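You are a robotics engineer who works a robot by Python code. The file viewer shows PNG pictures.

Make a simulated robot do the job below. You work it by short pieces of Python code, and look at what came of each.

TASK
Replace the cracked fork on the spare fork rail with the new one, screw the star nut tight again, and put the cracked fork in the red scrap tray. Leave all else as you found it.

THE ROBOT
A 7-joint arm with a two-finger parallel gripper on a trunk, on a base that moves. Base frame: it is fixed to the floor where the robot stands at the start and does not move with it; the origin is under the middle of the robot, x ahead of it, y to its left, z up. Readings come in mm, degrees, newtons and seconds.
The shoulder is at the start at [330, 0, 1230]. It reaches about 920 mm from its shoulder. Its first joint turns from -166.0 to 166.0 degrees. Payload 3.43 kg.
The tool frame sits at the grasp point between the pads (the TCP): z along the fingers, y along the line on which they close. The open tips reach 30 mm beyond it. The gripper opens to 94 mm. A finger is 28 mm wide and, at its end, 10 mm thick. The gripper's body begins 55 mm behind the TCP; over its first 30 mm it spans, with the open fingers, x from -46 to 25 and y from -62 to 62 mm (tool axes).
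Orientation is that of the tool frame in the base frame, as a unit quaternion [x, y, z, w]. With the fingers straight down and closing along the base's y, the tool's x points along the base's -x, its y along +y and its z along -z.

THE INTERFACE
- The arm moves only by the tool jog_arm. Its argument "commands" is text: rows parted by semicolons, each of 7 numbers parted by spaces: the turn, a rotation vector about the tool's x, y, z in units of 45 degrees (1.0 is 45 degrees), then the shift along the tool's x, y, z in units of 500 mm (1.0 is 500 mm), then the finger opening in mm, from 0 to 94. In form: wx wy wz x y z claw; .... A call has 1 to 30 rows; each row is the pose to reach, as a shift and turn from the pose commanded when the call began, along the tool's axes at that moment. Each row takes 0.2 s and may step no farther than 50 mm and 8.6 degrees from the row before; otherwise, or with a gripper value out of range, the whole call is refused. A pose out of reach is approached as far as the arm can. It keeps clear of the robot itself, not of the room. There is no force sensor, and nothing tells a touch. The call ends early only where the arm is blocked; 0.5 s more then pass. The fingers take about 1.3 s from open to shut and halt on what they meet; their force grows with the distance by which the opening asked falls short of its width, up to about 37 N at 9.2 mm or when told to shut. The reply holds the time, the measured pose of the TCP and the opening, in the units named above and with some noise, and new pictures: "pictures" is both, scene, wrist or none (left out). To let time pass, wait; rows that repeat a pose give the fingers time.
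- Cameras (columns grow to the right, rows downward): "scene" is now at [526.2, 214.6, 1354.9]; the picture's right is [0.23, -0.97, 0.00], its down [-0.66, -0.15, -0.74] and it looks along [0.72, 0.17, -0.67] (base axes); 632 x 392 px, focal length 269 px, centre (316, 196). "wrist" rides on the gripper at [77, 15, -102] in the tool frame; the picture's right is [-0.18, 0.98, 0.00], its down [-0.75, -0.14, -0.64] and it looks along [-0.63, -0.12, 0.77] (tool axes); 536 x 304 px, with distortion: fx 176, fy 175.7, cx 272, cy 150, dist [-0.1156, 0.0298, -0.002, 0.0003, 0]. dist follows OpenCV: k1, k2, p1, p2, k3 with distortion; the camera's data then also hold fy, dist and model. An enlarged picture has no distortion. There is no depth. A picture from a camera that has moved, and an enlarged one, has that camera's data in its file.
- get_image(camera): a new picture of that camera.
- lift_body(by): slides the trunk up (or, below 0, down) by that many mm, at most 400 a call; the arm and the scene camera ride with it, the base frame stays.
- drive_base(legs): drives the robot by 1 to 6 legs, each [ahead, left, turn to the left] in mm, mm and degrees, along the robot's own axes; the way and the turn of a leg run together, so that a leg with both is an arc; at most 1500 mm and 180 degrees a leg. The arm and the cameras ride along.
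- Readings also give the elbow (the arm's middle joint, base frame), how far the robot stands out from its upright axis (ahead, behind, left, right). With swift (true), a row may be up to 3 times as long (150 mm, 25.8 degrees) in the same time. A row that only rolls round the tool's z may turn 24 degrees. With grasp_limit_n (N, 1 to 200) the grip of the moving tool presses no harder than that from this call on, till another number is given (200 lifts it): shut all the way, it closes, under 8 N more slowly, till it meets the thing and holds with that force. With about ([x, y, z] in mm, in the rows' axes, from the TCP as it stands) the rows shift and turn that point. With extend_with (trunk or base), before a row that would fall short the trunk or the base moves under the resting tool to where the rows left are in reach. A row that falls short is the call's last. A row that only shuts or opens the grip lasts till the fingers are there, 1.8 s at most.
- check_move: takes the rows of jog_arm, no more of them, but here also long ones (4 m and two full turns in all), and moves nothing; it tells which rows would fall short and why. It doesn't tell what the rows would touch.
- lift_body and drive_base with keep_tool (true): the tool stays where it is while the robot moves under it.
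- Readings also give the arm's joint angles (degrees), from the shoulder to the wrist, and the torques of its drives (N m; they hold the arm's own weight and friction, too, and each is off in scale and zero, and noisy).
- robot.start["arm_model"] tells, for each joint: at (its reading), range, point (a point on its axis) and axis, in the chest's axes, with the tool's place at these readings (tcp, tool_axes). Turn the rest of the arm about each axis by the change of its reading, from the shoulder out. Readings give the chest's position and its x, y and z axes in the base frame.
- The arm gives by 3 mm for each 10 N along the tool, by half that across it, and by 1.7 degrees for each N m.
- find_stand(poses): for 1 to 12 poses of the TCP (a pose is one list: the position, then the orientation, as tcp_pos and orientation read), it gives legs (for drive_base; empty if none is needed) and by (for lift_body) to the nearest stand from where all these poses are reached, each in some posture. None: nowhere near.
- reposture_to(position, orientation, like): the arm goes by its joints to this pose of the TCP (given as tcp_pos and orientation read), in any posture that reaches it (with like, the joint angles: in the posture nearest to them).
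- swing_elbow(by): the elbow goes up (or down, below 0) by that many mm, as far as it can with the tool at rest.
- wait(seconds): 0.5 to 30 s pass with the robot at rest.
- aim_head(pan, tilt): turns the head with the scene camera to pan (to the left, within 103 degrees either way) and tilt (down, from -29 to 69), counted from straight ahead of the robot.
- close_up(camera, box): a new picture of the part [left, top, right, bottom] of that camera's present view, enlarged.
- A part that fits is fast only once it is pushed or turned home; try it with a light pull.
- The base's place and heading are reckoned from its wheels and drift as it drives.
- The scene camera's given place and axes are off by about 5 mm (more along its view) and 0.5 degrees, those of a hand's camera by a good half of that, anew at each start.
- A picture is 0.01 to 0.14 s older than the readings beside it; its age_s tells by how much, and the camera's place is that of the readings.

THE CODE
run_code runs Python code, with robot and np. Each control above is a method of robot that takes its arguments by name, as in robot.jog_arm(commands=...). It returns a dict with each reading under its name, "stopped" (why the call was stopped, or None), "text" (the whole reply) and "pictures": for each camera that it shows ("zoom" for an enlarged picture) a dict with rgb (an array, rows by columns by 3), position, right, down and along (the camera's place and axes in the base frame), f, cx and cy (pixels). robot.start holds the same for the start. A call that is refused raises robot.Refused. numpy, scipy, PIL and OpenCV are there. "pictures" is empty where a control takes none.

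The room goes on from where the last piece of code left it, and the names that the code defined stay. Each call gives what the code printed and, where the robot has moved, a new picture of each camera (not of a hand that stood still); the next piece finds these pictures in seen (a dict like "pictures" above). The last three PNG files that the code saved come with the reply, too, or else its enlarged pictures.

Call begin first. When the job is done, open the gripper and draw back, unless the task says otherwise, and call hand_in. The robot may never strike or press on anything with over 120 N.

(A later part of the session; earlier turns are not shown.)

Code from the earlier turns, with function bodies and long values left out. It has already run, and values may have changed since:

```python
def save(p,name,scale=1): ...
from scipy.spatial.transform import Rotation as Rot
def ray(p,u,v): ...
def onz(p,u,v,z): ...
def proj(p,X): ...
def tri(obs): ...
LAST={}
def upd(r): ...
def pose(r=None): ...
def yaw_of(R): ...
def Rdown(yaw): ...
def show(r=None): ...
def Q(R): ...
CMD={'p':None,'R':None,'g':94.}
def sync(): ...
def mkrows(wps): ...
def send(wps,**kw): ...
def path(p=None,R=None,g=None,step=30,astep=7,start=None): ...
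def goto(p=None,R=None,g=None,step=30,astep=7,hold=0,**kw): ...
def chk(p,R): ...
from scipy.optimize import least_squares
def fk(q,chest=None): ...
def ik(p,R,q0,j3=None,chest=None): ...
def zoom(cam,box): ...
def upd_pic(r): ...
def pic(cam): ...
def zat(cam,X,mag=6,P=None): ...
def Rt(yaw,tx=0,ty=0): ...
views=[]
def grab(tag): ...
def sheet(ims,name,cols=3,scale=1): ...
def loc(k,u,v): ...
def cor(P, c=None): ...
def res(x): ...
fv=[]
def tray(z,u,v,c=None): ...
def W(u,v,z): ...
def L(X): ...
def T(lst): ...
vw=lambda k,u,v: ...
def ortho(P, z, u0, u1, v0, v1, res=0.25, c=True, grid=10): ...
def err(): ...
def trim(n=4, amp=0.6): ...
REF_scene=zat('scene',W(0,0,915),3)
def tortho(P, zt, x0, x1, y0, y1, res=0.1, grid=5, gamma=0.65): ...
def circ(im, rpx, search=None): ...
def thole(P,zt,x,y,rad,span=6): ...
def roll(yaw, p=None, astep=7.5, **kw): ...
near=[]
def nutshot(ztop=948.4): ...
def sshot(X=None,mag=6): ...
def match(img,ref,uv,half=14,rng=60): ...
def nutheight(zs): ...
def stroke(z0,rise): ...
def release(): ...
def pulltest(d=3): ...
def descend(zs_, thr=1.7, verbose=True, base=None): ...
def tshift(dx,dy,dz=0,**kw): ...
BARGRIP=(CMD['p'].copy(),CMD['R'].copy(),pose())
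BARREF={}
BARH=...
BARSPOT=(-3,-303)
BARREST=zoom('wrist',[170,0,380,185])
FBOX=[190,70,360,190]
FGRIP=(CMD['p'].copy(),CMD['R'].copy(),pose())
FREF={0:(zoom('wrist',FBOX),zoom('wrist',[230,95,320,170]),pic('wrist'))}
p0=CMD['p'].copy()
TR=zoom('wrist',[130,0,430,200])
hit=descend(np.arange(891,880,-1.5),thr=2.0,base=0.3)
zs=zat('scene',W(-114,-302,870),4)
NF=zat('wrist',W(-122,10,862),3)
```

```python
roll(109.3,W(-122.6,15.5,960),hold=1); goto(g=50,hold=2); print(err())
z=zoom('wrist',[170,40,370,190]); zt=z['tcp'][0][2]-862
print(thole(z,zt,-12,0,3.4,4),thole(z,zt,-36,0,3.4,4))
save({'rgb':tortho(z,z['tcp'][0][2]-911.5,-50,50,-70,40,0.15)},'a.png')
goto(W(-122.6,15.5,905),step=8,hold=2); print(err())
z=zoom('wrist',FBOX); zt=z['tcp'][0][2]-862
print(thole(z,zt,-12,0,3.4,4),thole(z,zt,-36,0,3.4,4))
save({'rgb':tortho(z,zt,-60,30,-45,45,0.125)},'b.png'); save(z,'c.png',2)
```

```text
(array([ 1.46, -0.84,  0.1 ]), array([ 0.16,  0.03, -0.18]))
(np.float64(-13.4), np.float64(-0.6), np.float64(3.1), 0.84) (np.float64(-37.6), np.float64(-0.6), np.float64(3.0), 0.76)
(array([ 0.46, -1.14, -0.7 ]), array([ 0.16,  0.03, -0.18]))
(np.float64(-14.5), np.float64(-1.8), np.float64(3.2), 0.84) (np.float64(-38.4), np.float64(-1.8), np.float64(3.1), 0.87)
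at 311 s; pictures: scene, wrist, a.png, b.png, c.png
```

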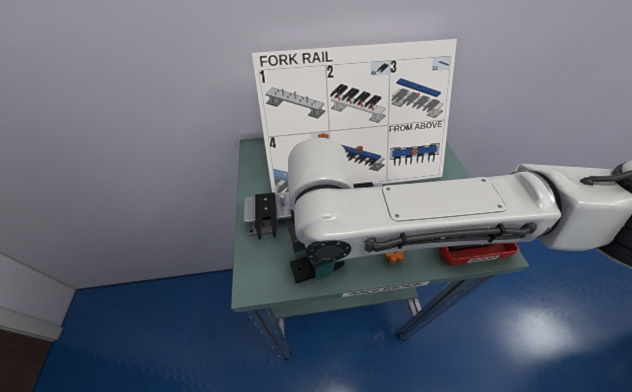

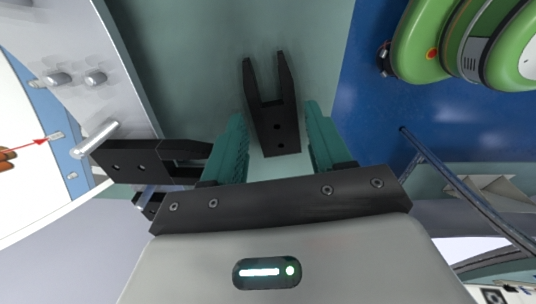

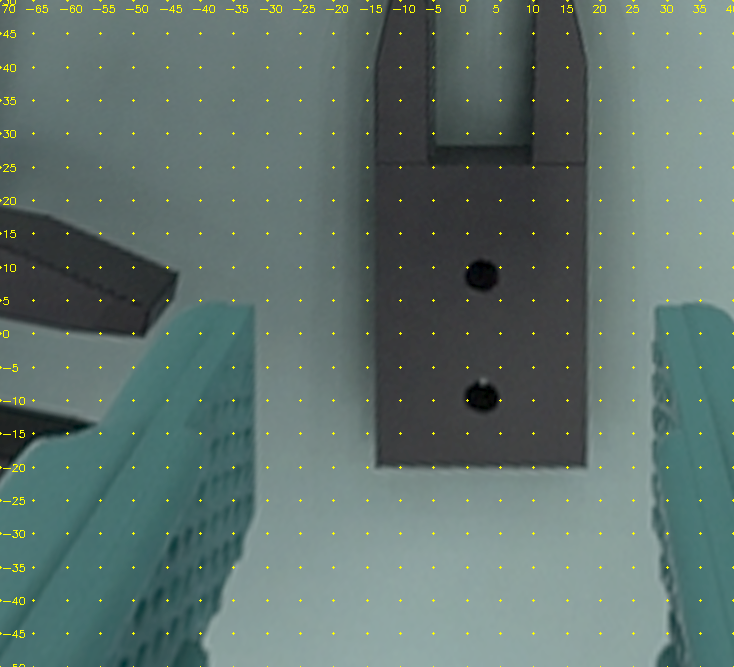

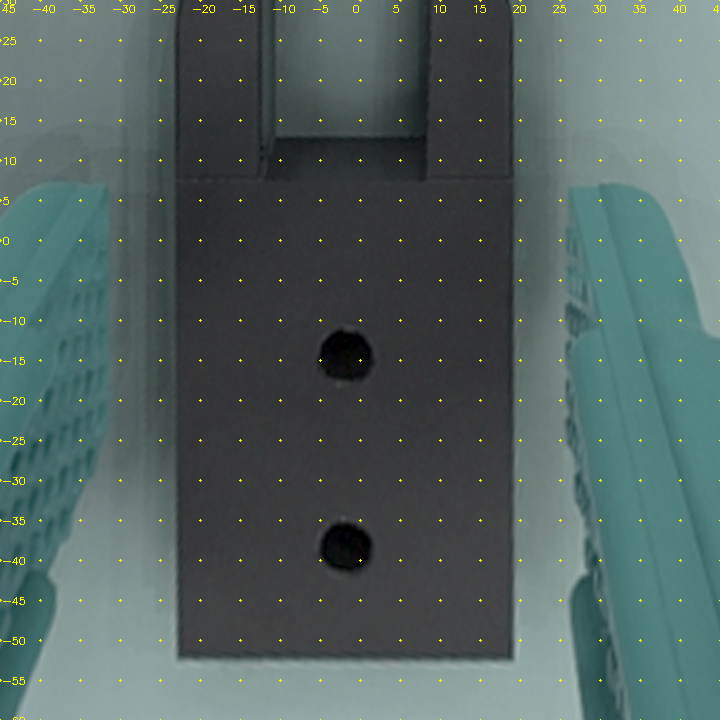

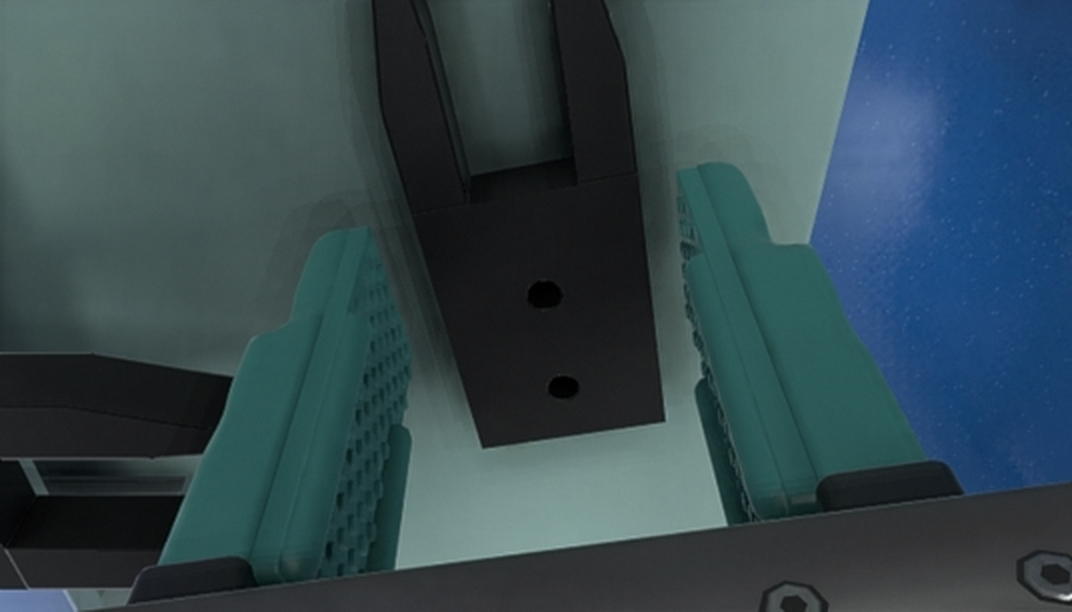

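```python
def fholes(z,zt=21.5): 
    return np.array([thole(z,zt,-12,0,3.2,4),thole(z,zt,-36,0,3.0,4)],float)
print('ref',fholes(FREF[9][1]),fholes(FREF[17][1]),sep='\n')
tshift(-2.0,-0.9,hold=1); p=CMD['p'].copy(); goto([p[0],p[1],888],step=5,hold=1); hit=descend([885,883.5],thr=2,base=0); print(hit)
z=zoom('wrist',[230,95,320,170]); print(fholes(z))
sheet([FREF[9][1]['rgb'],z['rgb']],'a.png',2,1.5)
```

```text
ref
[[-12.2   -0.2    3.6    0.69]
 [-35.7   -0.1    3.1    0.82]]
[[-11.4   -2.     3.5    0.71]
 [-34.9   -1.9    3.1    0.8 ]]
z 885.0 e [ 0.18 -1.93 -0.6 ] ang [ 0.13  0.19 -0.08] tq [16.6   8.2   3.04 -0.92  0.16]
z 883.5 e [-0.12 -1.03 -0.9 ] ang [ 0.16  0.03 -0.18] tq [15.73  7.87  3.43 -0.88  0.13]
False
[[-13.9   -0.6    3.2    0.82]
 [-38.2   -0.5    3.2    0.87]]
at 314 s; pictures: scene, wrist, a.png
```

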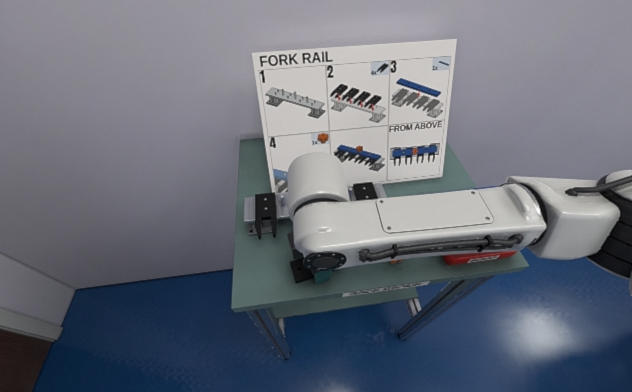

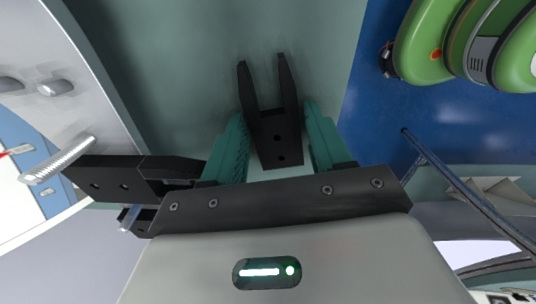

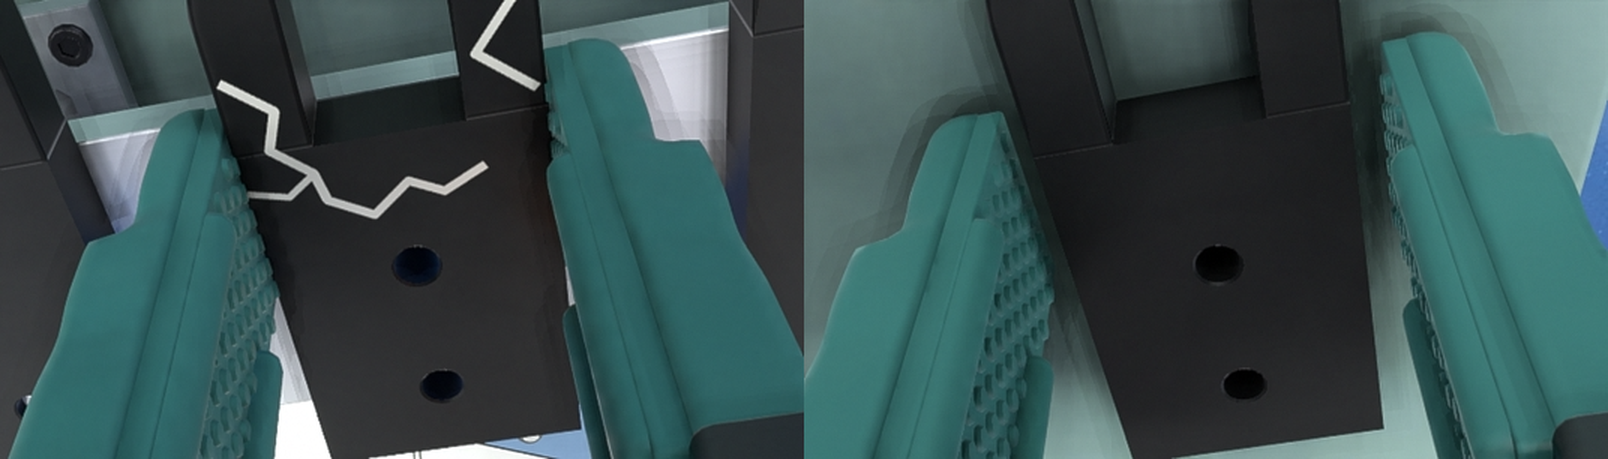

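```python
allp=[v[k] for v in views for k in ('full','nut','wide','crk')]+[x for d in FREF for x in FREF[d]]+[x for d in BARREF for x in BARREF[d]]+fv+[n[1] for n in near]
rel=np.array([P['tcp'][1].T@(P['position']-P['tcp'][0]) for P in allp]); print(rel.mean(0),rel.std(0),np.median(rel,0))
Ms=Rot.from_matrix([P['tcp'][1].T@np.stack([P['right'],P['down'],P['along']],1) for P in allp]); MT=Ms.mean().as_matrix(); print(np.round(MT,4).tolist())
r=robot.get_image(camera='wrist'); print([k for k in r])
CT=np.array([77,15,-102.]) if np.abs(np.median(rel,0)-[77,15,-102]).max()>1 else np.median(rel,0)
def toolcam(P):
    Q_=dict(P); Q_['position']=CT.copy(); Q_['right'],Q_['down'],Q_['along']=MT.T; Q_['tcp']=(np.zeros(3),np.eye(3)); return Q_
_tortho=tortho
def tortho(P,*a,**k): return _tortho(toolcam(P),*a,**k)
print(CT); print('ref',fholes(FREF[9][1]),fholes(FREF[17][1]),'new',fholes(z),sep='\n')
goto(g=0); goto(hold=1); show()
z=zoom('wrist',[230,95,320,170]); print(fholes(z))
p0=CMD['p'].copy(); NFGRIP=pose()
goto(p0+[0,0,8],step=3,hold=1); goto(p0+[-3,0,85],step=10,hold=1); show()
z=zoom('wrist',[230,95,320,170]); print(fholes(z)); NFH=z
sheet([FREF[17][1]['rgb'],z['rgb']],'a.png',2,1.5)
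```

```text
[  77.35   14.34 -102.35] [0.81 0.82 0.61] [  77.49   14.6  -102.34]
[[-0.1839, -0.754, -0.6306], [0.9829, -0.1409, -0.1182], [0.0002, -0.6416, 0.767]]
['stopped', 'text', 'taken', 'pictures']
[  77.49   14.6  -102.34]
ref
[[-13.2   -0.3    3.6    0.67]
 [-36.8   -0.2    3.1    0.82]]
[[-13.2   -0.2    3.6    0.67]
 [-36.8   -0.2    3.1    0.8 ]]
new
[[-12.5   -0.6    3.2    0.82]
 [-36.6   -0.5    3.2    0.87]]
t 315.9 p [862.1 196.8 883. ] yaw 109.22 z-axis [0.0023, 0.0033, -1.0] w 41.6 stop None
   q [28.7, 74.1, -103.7, 120.7, 69.3, -86.7, -14.8] tq [0.36, 16.74, 8.09, 2.47, -0.87, 0.28, -0.05]
[[-12.    -0.1    3.2    0.82]
 [-35.9    0.     3.2    0.88]]
t 319.1 p [860.2 196.  968.8] yaw 109.22 z-axis [-0.0005, 0.0028, -1.0] w 41.6 stop None
   q [28.7, 81.1, -93.7, 125.7, 80.5, -92.2, -12.1] tq [0.43, 17.48, 8.07, 1.23, -0.88, 0.1, -0.05]
[[-12.    -0.1    3.2    0.82]
 [-35.9    0.     3.2    0.88]]
at 319 s; pictures: scene, wrist, a.png
```

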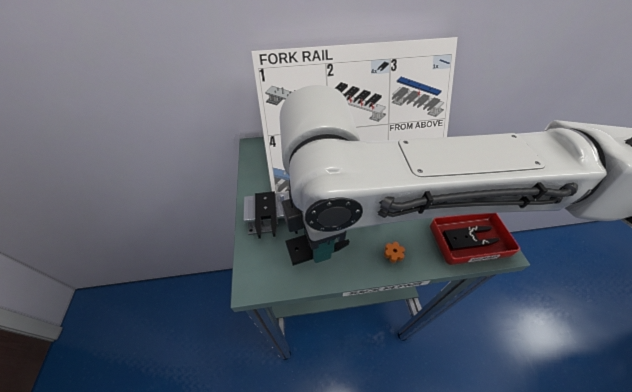

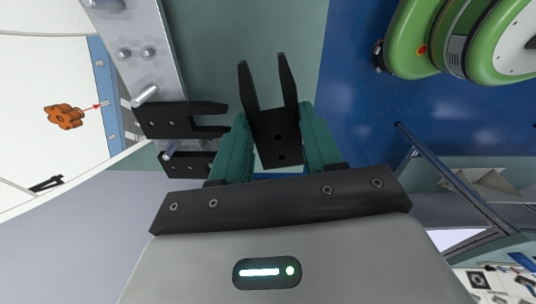

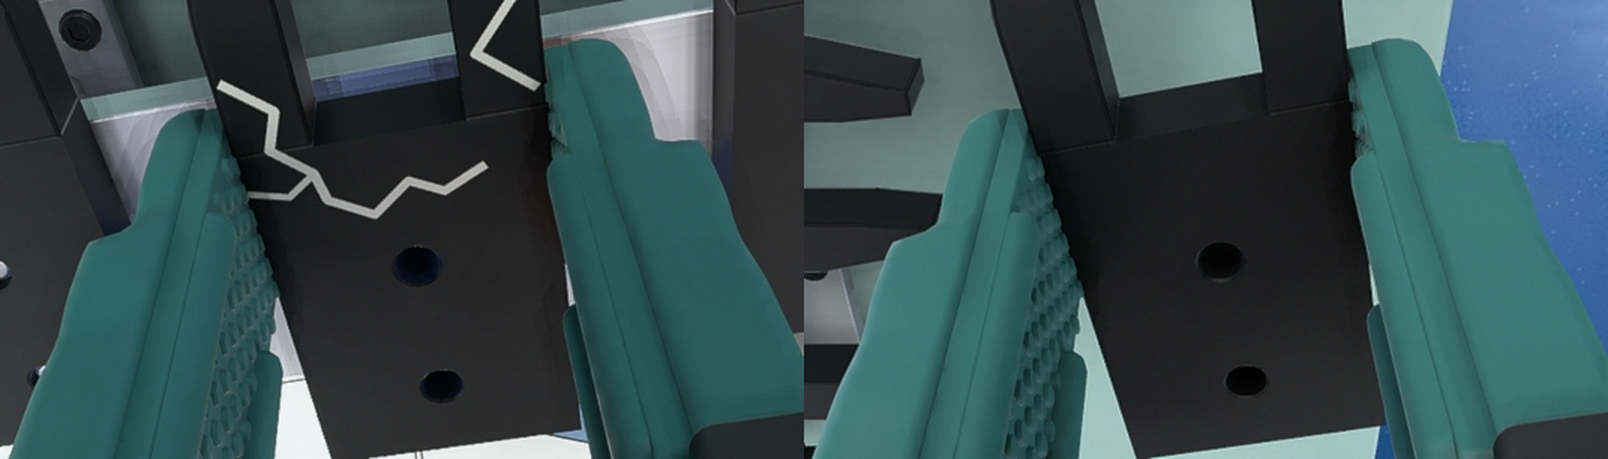

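```python
def relpose(cur,ref,feats,half=11,rng=35,yaw=True):
    # where the tool now is, in the reference's tool frame; feats: (u,v,zt) in the reference picture
    Rf,Cu=cor(toolcam(ref)),cor(toolcam(cur)); X=[];M=[]
    for u,v,zt in feats:
        o,d=ray(Rf,u,v); X.append(o+d*(zt-o[2])/d[2]); M.append(match(cur['rgb'],ref['rgb'],(u,v),half,rng))
    X=np.array(X);M=np.array(M)
    def f(x):
        Rr=Rot.from_euler('z',x[3],degrees=True).as_matrix()
        return np.r_[(proj(Cu,(X-x[:3])@Rr)-M[:,:2]).ravel(),x[3]*(0.05 if yaw else 50)]
    s=least_squares(f,np.zeros(4)); return s.x,np.abs(s.fun).max().round(2),M[:,2].round(2)
F13=[(128/1.3,1030/1.3-612,36.0),(602/1.3,953/1.3-612,36.0),(594/1.3,1023/1.3-612,36.0)]
for d in (9,17,6): print(d,relpose(FREF[d][0],FREF[13][0],F13))
pT=FGRIP[0]+FGRIP[1]@np.array([-0.85,-0.1,0])
goto(W(-100,-10,1000)); roll(8.02,pT+[0,0,65],hold=1); goto(pT+[0,0,30],step=10,hold=1); goto(pT+[0,0,15],step=4,hold=2); show()
z=zoom('wrist',FBOX); print(relpose(z,FREF[13][0],F13)); sheet([FREF[13][0]['rgb'],z['rgb']],'a.png',2,1.4)
```

```text
9 (array([ 0.37, -0.06,  4.  ,  0.01]), np.float64(0.18), array([0.97, 0.98, 0.96]))
17 (array([ 1.08,  0.11, -4.61,  0.04]), np.float64(0.08), array([0.96, 0.96, 0.96]))
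6 (array([0.47, 0.01, 6.41, 0.01]), np.float64(0.11), array([0.98, 0.98, 0.97]))
t 325.8 p [968.  158.8 946.9] yaw 8.02 z-axis [0.006, 0.0004, -1.0] w 41.6 stop None
   q [28.6, 76.6, -90.8, 106.1, 76.6, -92.7, 69.1] tq [0.87, 20.14, 9.14, 2.31, -0.85, 0.19, -0.04]
(array([-0.14, -0.3 , -2.83,  0.11]), np.float64(0.24), array([0.96, 0.98, 0.98]))
at 326 s; pictures: scene, wrist, a.png
```

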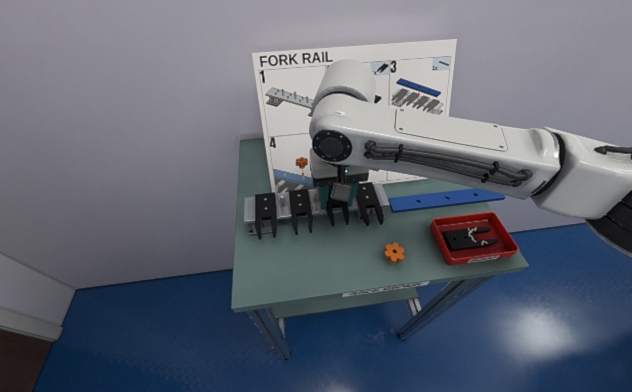

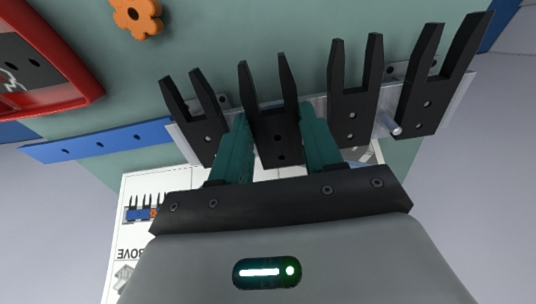

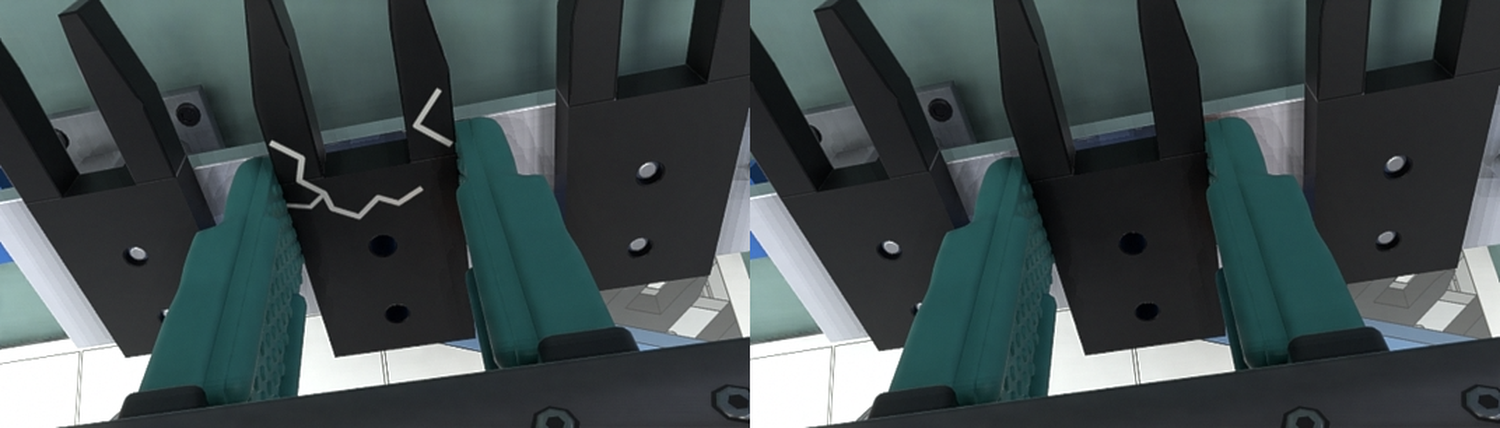

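```python
tshift(-0.25,0.1)
p=CMD['p'].copy(); zb=pT[2]
for d in [12,10,8,6,4,2,0.5,-1]:
    goto([p[0],p[1],zb+d],hold=2); e,a_=err()
    z=zoom('wrist',FBOX); x,res_,sc=relpose(z,FREF[13][0],F13); 
    print(d,'vis',x,'h %.1f'%(13-x[2]),res_,'e',e,'tq',np.array(LAST['joint torques'])[1:6])
    if (13-x[2])-d>3.2: print('resists'); break
z2=zoom('wrist',[230,95,320,170]); sheet([FREF[0][0]['rgb'],z['rgb'],FREF[0][1]['rgb'],z2['rgb']],'a.png',2,1.4)
```

```text
12 vis [-0.59 -0.36  0.54  0.09] h 12.5 0.14 e [ 0.06 -2.04  0.8 ] tq [19.65  9.09  2.23 -0.95  0.31]
10 vis [-0.58 -0.3   2.89  0.  ] h 10.1 0.28 e [-1.44 -1.44  1.  ] tq [18.92  8.84  2.77 -0.94  0.22]
8 vis [-0.36 -0.18  3.16  0.01] h 9.8 0.29 e [-1.64 -1.44  2.7 ] tq [19.03  7.84  1.63 -0.97  0.33]
6 vis [-0.16 -0.    6.87  0.01] h 6.1 0.02 e [ 0.46 -1.04  0.3 ] tq [19.3   8.96  2.56 -1.23  0.68]
4 vis [-0.1  -0.01  8.23  0.07] h 4.8 0.09 e [-0.74 -1.44  0.4 ] tq [19.52  9.24  2.21 -1.06  0.49]
2 vis [-0.2   0.06 10.6   0.08] h 2.4 0.3 e [ 0.06 -1.74 -0.2 ] tq [18.75  8.94  2.29 -1.14  0.78]
0.5 vis [-0.16  0.03 11.74  0.03] h 1.3 0.21 e [-0.14 -1.14  1.5 ] tq [18.4   9.01  2.9  -0.88  0.93]
-1 vis [-0.09  0.11 11.82  0.13] h 1.2 0.27 e [-0.04 -1.14  2.8 ] tq [16.98  8.01  1.83 -0.86  1.05]
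at 332 s; pictures: scene, wrist, a.png
```

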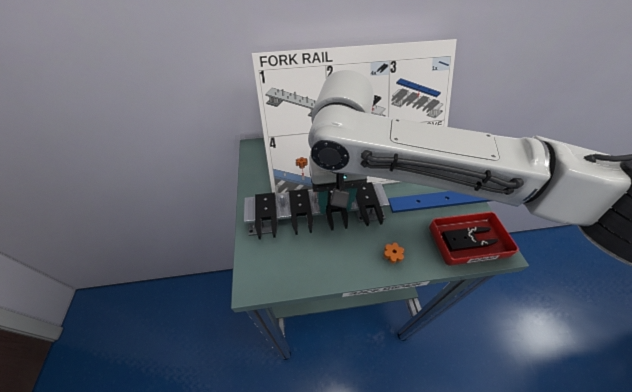

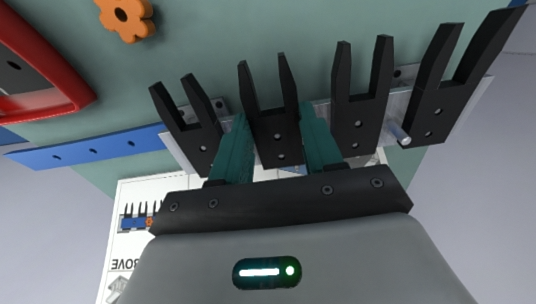

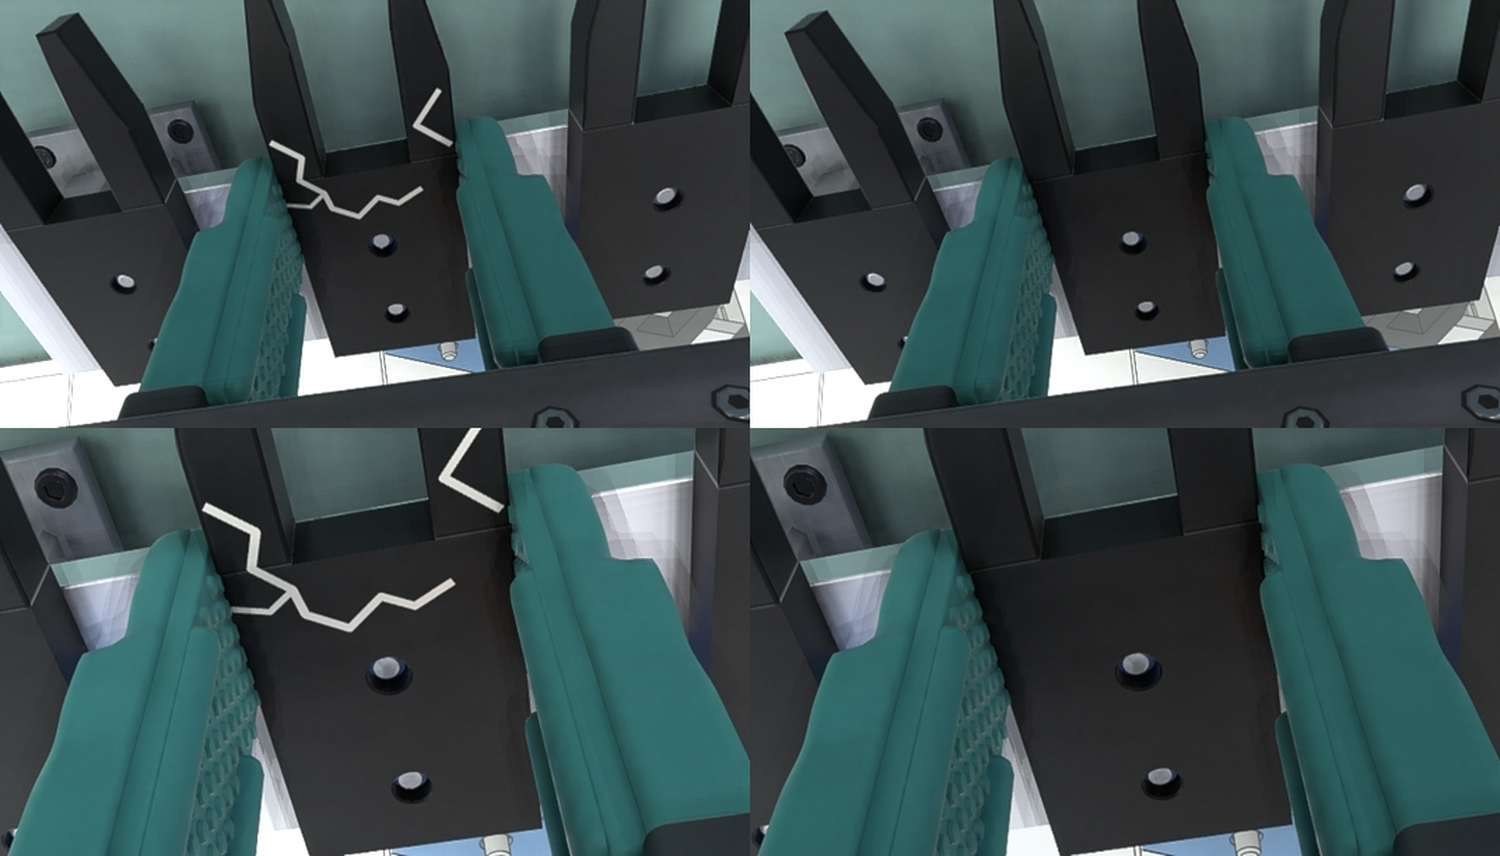

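```python
goto([p[0],p[1],zb+0.5],hold=1); goto(g=52); goto(hold=1)
goto([p[0],p[1],zb+25],step=5); goto(W(10,-35,990),step=15,hold=2)
zc=zat('wrist',W(-15,-35,912),2.2); save(zc,'a.png',2)
goto(W(-5,-120,1010)); roll(98.02,W(*BARSPOT,1000),hold=1)
zs=zat('scene',W(-15,0,912),3.5); save(zs,'b.png',1.5)
goto(W(*BARSPOT,910),step=15,hold=1); goto(W(*BARSPOT,888),step=6,hold=1); hit=descend([884,882.5],thr=2,base=0); print(hit)
z=zoom('wrist',[170,0,380,185]); sheet([BARH['rgb'],z['rgb']],'c.png',2,1.4)
def bholes(z,zt=22.3): return np.array([thole(z,zt,0,0,5.2,5),thole(z,zt,70,0,5.2,5)],float)
print(bholes(BARH),bholes(BARREST),bholes(z),sep='\n')
```

```text
STOPPED stopped in row 5: the arm was blocked; the commanded pose is now the measured one
t: 336.8
tcp_pos: [979.3, 161.5, 964.4]
orientation: [-0.104, 0.993, -0.026, -0.049]
gripper_width: 52.3
joint angles: [23.9, 79.4, -88.3, 98.4, 83.8, -98.1, 62.5]
joint torques: [0.64, 22.26, 10.63, 0.5, -1.77, 0.47, 0.08]
elbow: [812.4, -112.5, 1161.9]
joints allow a turn about the tool's z of: [110.0, -230.0]
trunk travel left (down, up): [-423.0, 187.0]
robot x, y, heading: [130.9, -0.8, -0.0]
stands out: [913.0, 450.0, 290.0, 290.0]
chest position: [462.0, 0.3, 1228.5]
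chest axes: [[1.0, -0.0008, -0.0001], [0.0008, 1.0, 0.0001], [0.0001, -0.0001, 1.0]]
head pan, tilt: [-0.1, 52.1]
stopped in row 5: the arm was blocked; the commanded pose is now the measured one
z 884.0 e [-2.2   1.06 -1.9 ] ang [ 0.97 -1.15 -1.05] tq [21.37  8.77  2.18 -0.91  0.26]
z 882.5 e [-2.2   1.66 -0.4 ] ang [ 0.97 -1.15 -1.05] tq [20.97  8.64  2.75 -0.83  0.21]
False
[[ 1.1   0.5   4.8   0.59]
 [70.8  -0.6   5.4   0.61]]
[[ 1.3   0.1   4.8   0.68]
 [70.9  -0.5   5.4   0.77]]
[[ 4.   -1.1   4.8   0.66]
 [74.1  -2.8   5.5   0.64]]
at 345 s; pictures: scene, wrist, a.png, b.png, c.png
```

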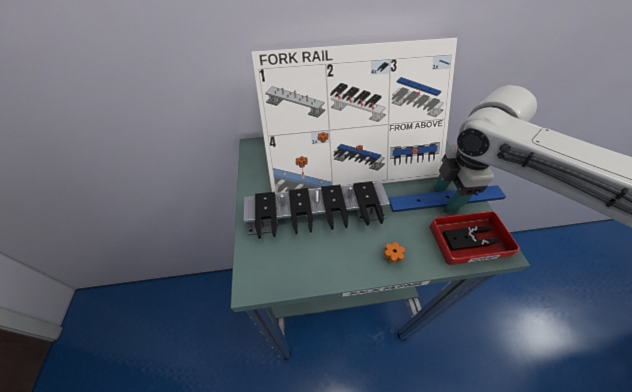

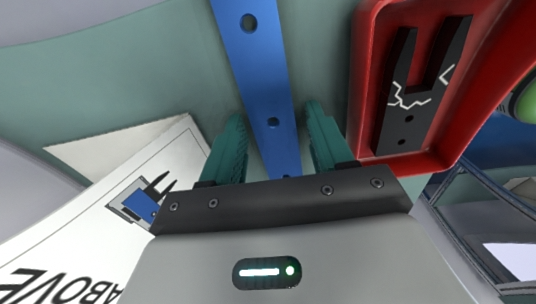

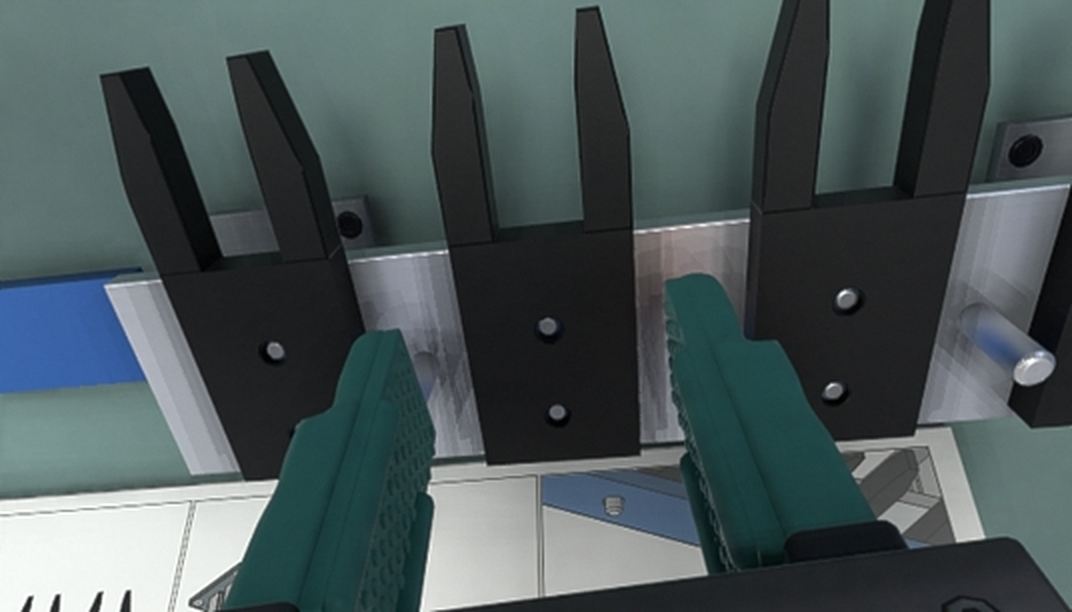

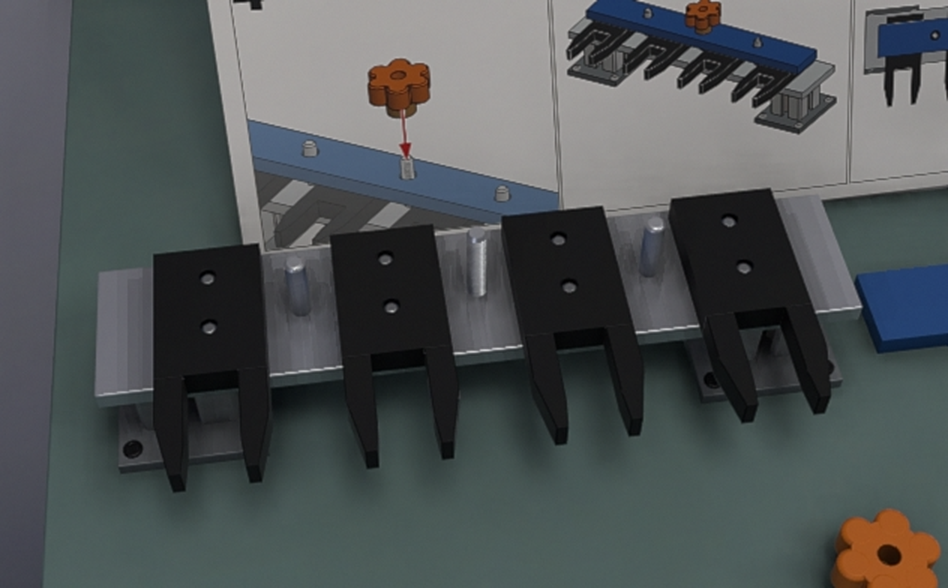

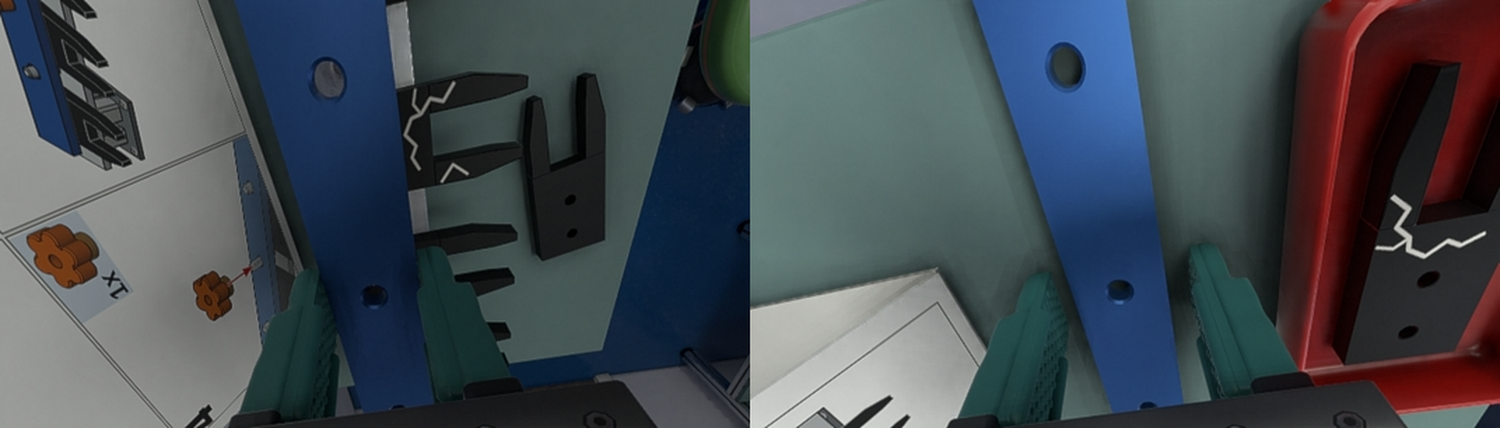

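```python
goto(CMD['p']+[0,0,50],step=8,hold=2)
trim(8,1.5); trim(8,1.5); goto(W(*BARSPOT,935),Rdown(98.02),hold=2); print(err())
zs=zat('scene',W(0,0,915),3)
ims=[ortho(REF_scene,899,-60,50,-170,170,0.3,c=False),ortho(zs,899,-60,50,-170,170,0.3,c=False)]
sheet(ims,'a.png',1)
```

```text
trim [-3.55  0.03 -1.79] sd [0.47 0.59 0.71] ang [ 0.97 -1.15 -1.12] [0.   0.   0.03]
trim [ 0.37 -0.16  0.45] sd [0.83 0.51 0.55] ang [-0.09 -0.28 -0.06] [0.04 0.04 0.02]
(array([ 0.2 ,  1.86, -0.8 ]), array([-0.26,  0.23, -0.15]))
at 358 s; pictures: scene, wrist, a.png
```

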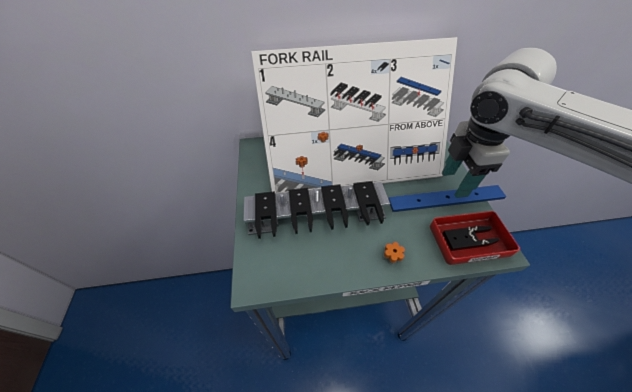

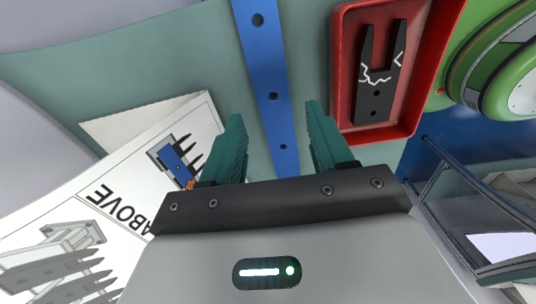

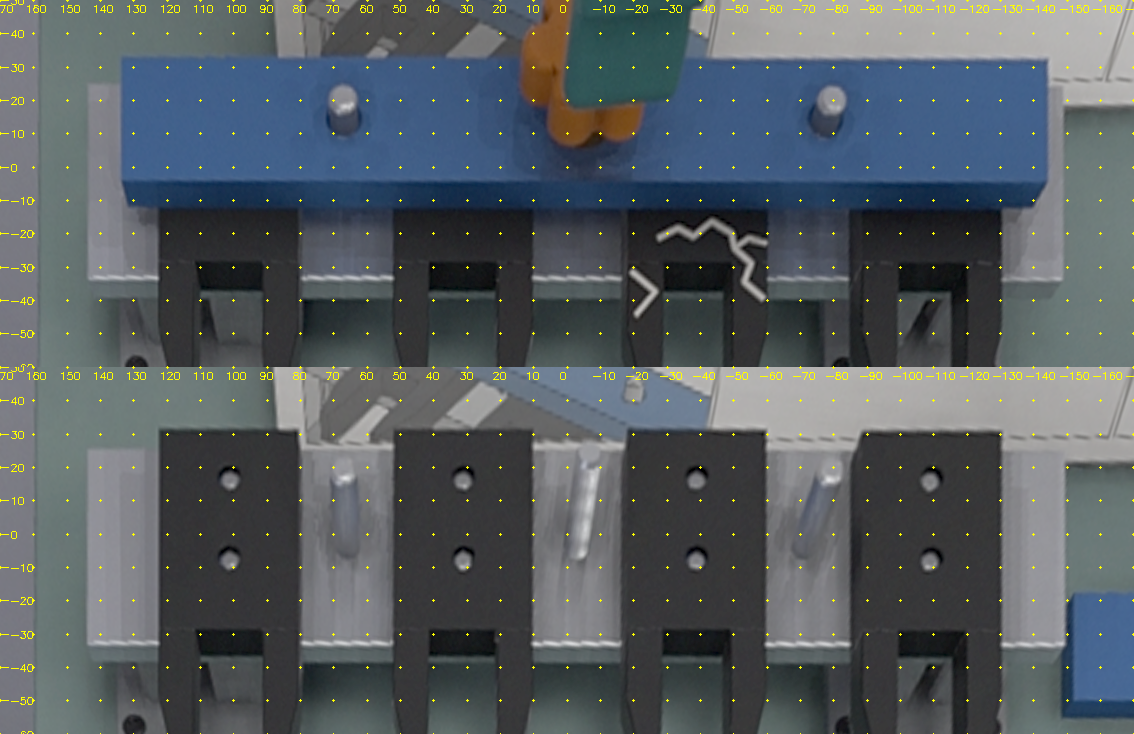

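```python
goto(W(*BARSPOT,900),step=10,hold=1); goto(W(*BARSPOT,886),step=5,hold=1); hit=descend([884,882.8],thr=2,base=0); print(hit)
def bstate(z):
    h=bholes(z); return np.array([(h[0,0]+h[1,0]-70)/2,h[0,1],np.degrees(np.arctan2(h[1,1]-h[0,1],70))]),h[1,0]-h[0,0]
print('ref',bstate(BARH),bstate(BARREST))
z=zoom('wrist',[170,0,380,185]); s_,_=bstate(z); print(bstate(z),bholes(z))
sheet([tortho(BARREST,22.3,-15,85,-30,30,0.15),tortho(z,22.3,-15,85,-30,30,0.15)],'a.png',2)
```

```text
z 884.0 e [-0.8  -0.34 -0.2 ] ang [-0.26  0.23 -0.15] tq [21.2   8.53  1.49 -0.86  0.12]
z 882.8 e [-0.7   0.56  0.2 ] ang [-0.26  0.23  0.01] tq [20.79  8.28  1.92 -0.91  0.15]
False
ref (array([ 0.95,  0.5 , -0.9 ]), np.float64(69.7)) (array([ 1.1 ,  0.1 , -0.49]), np.float64(69.60000000000001))
(array([ 3.4 , -1.1 , -0.33]), np.float64(69.39999999999999)) [[ 3.7  -1.1   4.8   0.68]
 [73.1  -1.5   5.4   0.78]]
at 362 s; pictures: scene, wrist, a.png
```

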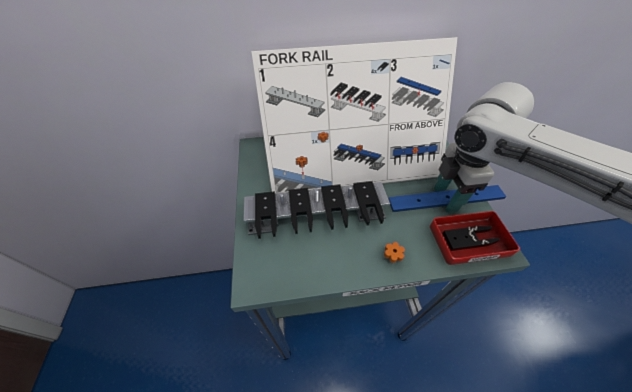

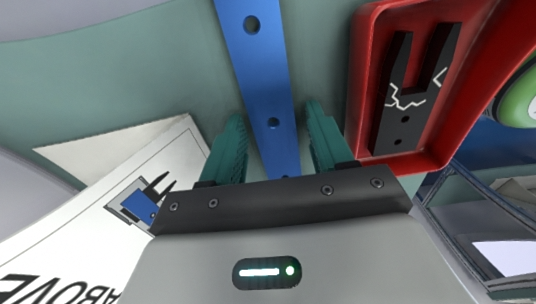

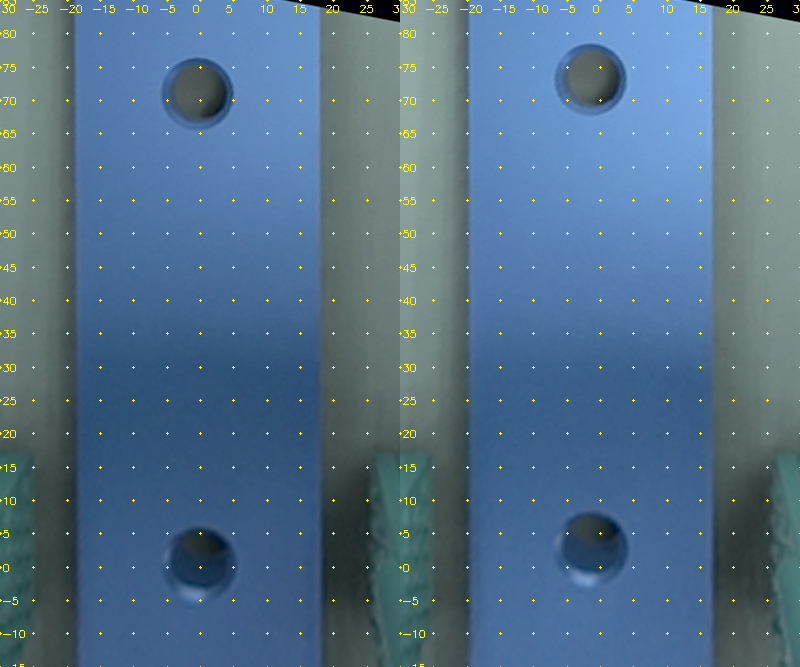

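```python
tshift(2.2,-1.0,hold=2); z=zoom('wrist',[170,0,380,185]); print(bstate(z))
goto(g=0); goto(hold=1); show()
p0=CMD['p'].copy(); goto(p0+[0,0,8],step=3,hold=1); goto(p0+[0,0,122],step=12,hold=2); show(); print(err())
zh,zc=zoom('wrist',[208,0,298,52]),zoom('wrist',[230,104,320,155])
for nm,(a_,b_) in dict(ref=BARREF[32],ref26=BARREF[26],now=(zh,zc)).items():
    print(nm,np.array(thole(a_,22.3,70,0,5.2,4),float),np.array(thole(b_,22.3,0,0,5.2,4),float))
sheet([BARREF[32][0]['rgb'],BARREF[32][1]['rgb'],zh['rgb'],zc['rgb']],'a.png',2)
zs=zat('scene',W(*BARSPOT,975),3); save(zs,'b.png',1.5)
```

```text
(array([ 1.05,  0.8 , -0.25]), np.float64(69.7))
t 364.2 p [1027.  -105.4  881.6] yaw 98.03 z-axis [-0.0043, 0.0011, -1.0] w 35.6 stop None
   q [50.1, 76.3, -97.1, 91.3, 76.2, -83.7, -55.3] tq [-0.15, 21.34, 8.65, 2.52, -1.01, 0.32, -0.03]
t 367.8 p [1025.6 -104.6 1004.3] yaw 98.03 z-axis [-0.0043, 0.0011, -1.0] w 35.6 stop None
   q [51.0, 84.8, -87.5, 96.0, 85.2, -93.3, -53.4] tq [0.46, 22.55, 9.88, 0.8, -1.05, 0.13, -0.12]
(array([-1.2 ,  1.09, -0.5 ]), array([0.06, 0.25, 0.01]))
ref [70.7  -0.5   5.4   0.56] [0.7  0.7  4.8  0.49]
ref26 [70.7  -0.5   5.4   0.49] [0.8  0.6  4.8  0.45]
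now [70.8  -0.2   5.4   0.85] [0.8  0.2  4.9  0.39]
at 368 s; pictures: scene, wrist, a.png, b.png
```

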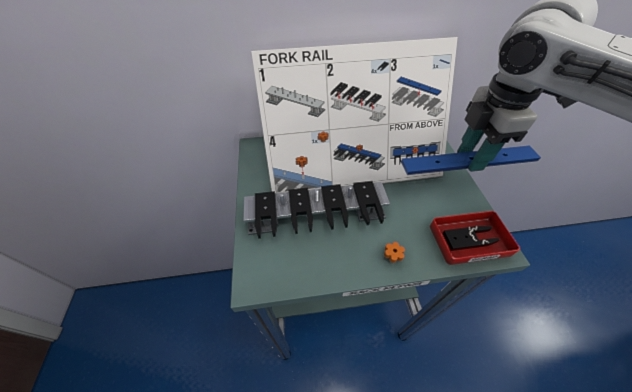

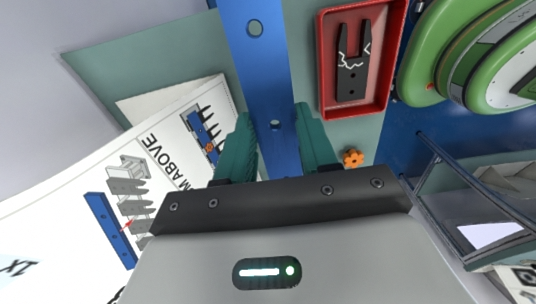

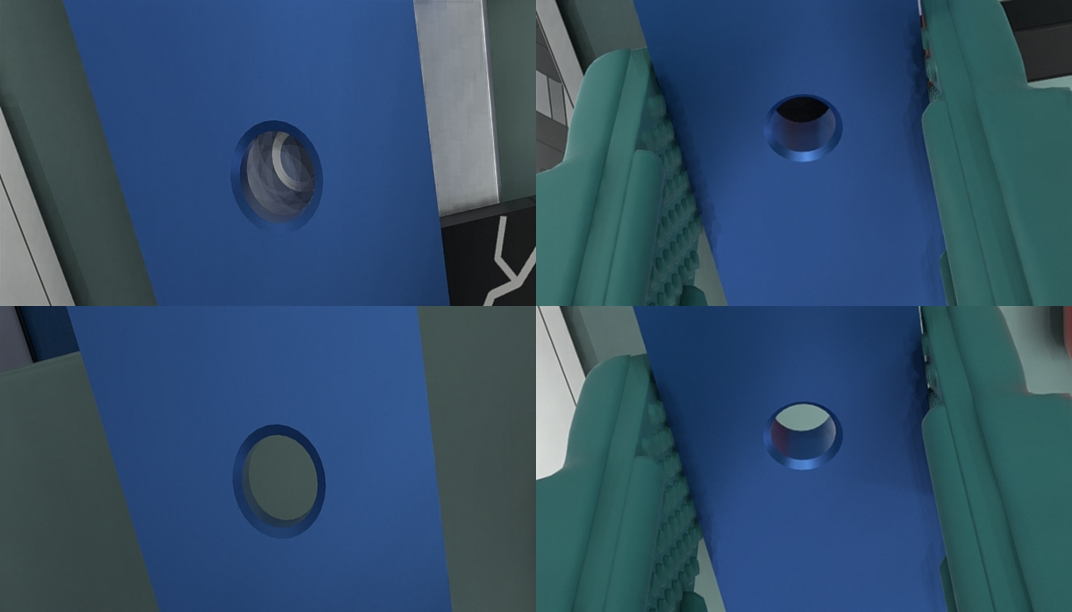

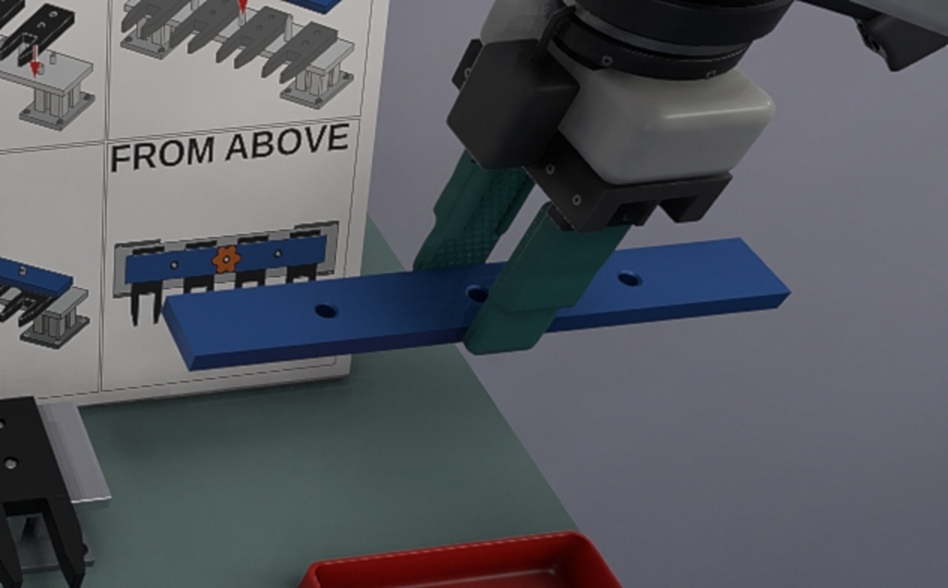

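```python
pB=BARGRIP[0].copy(); RB=Rdown(97.9+0.15)
goto(pB+[0,0,60],RB,step=15,hold=2); z60=zoom('wrist',[170,0,380,185])
goto(pB+[0,0,32],step=6,hold=2); print(err())
zh,zc=zoom('wrist',[208,0,298,52]),zoom('wrist',[230,104,320,155])
sheet([BARREF[32][0]['rgb'],BARREF[32][1]['rgb'],zh['rgb'],zc['rgb']],'a.png',2)
sheet([tortho(BARH,93,-20,110,-70,90,0.25),tortho(z60,93,-20,110,-70,90,0.25)],'b.png',2)
zs=zat('scene',W(0,0,930),4); save(zs,'c.png',1.5)
```

```text
(array([-1.54, -1.01, -0.5 ]), array([ 0.06,  0.25, -0.02]))
at 375 s; pictures: scene, wrist, a.png, b.png, c.png
```

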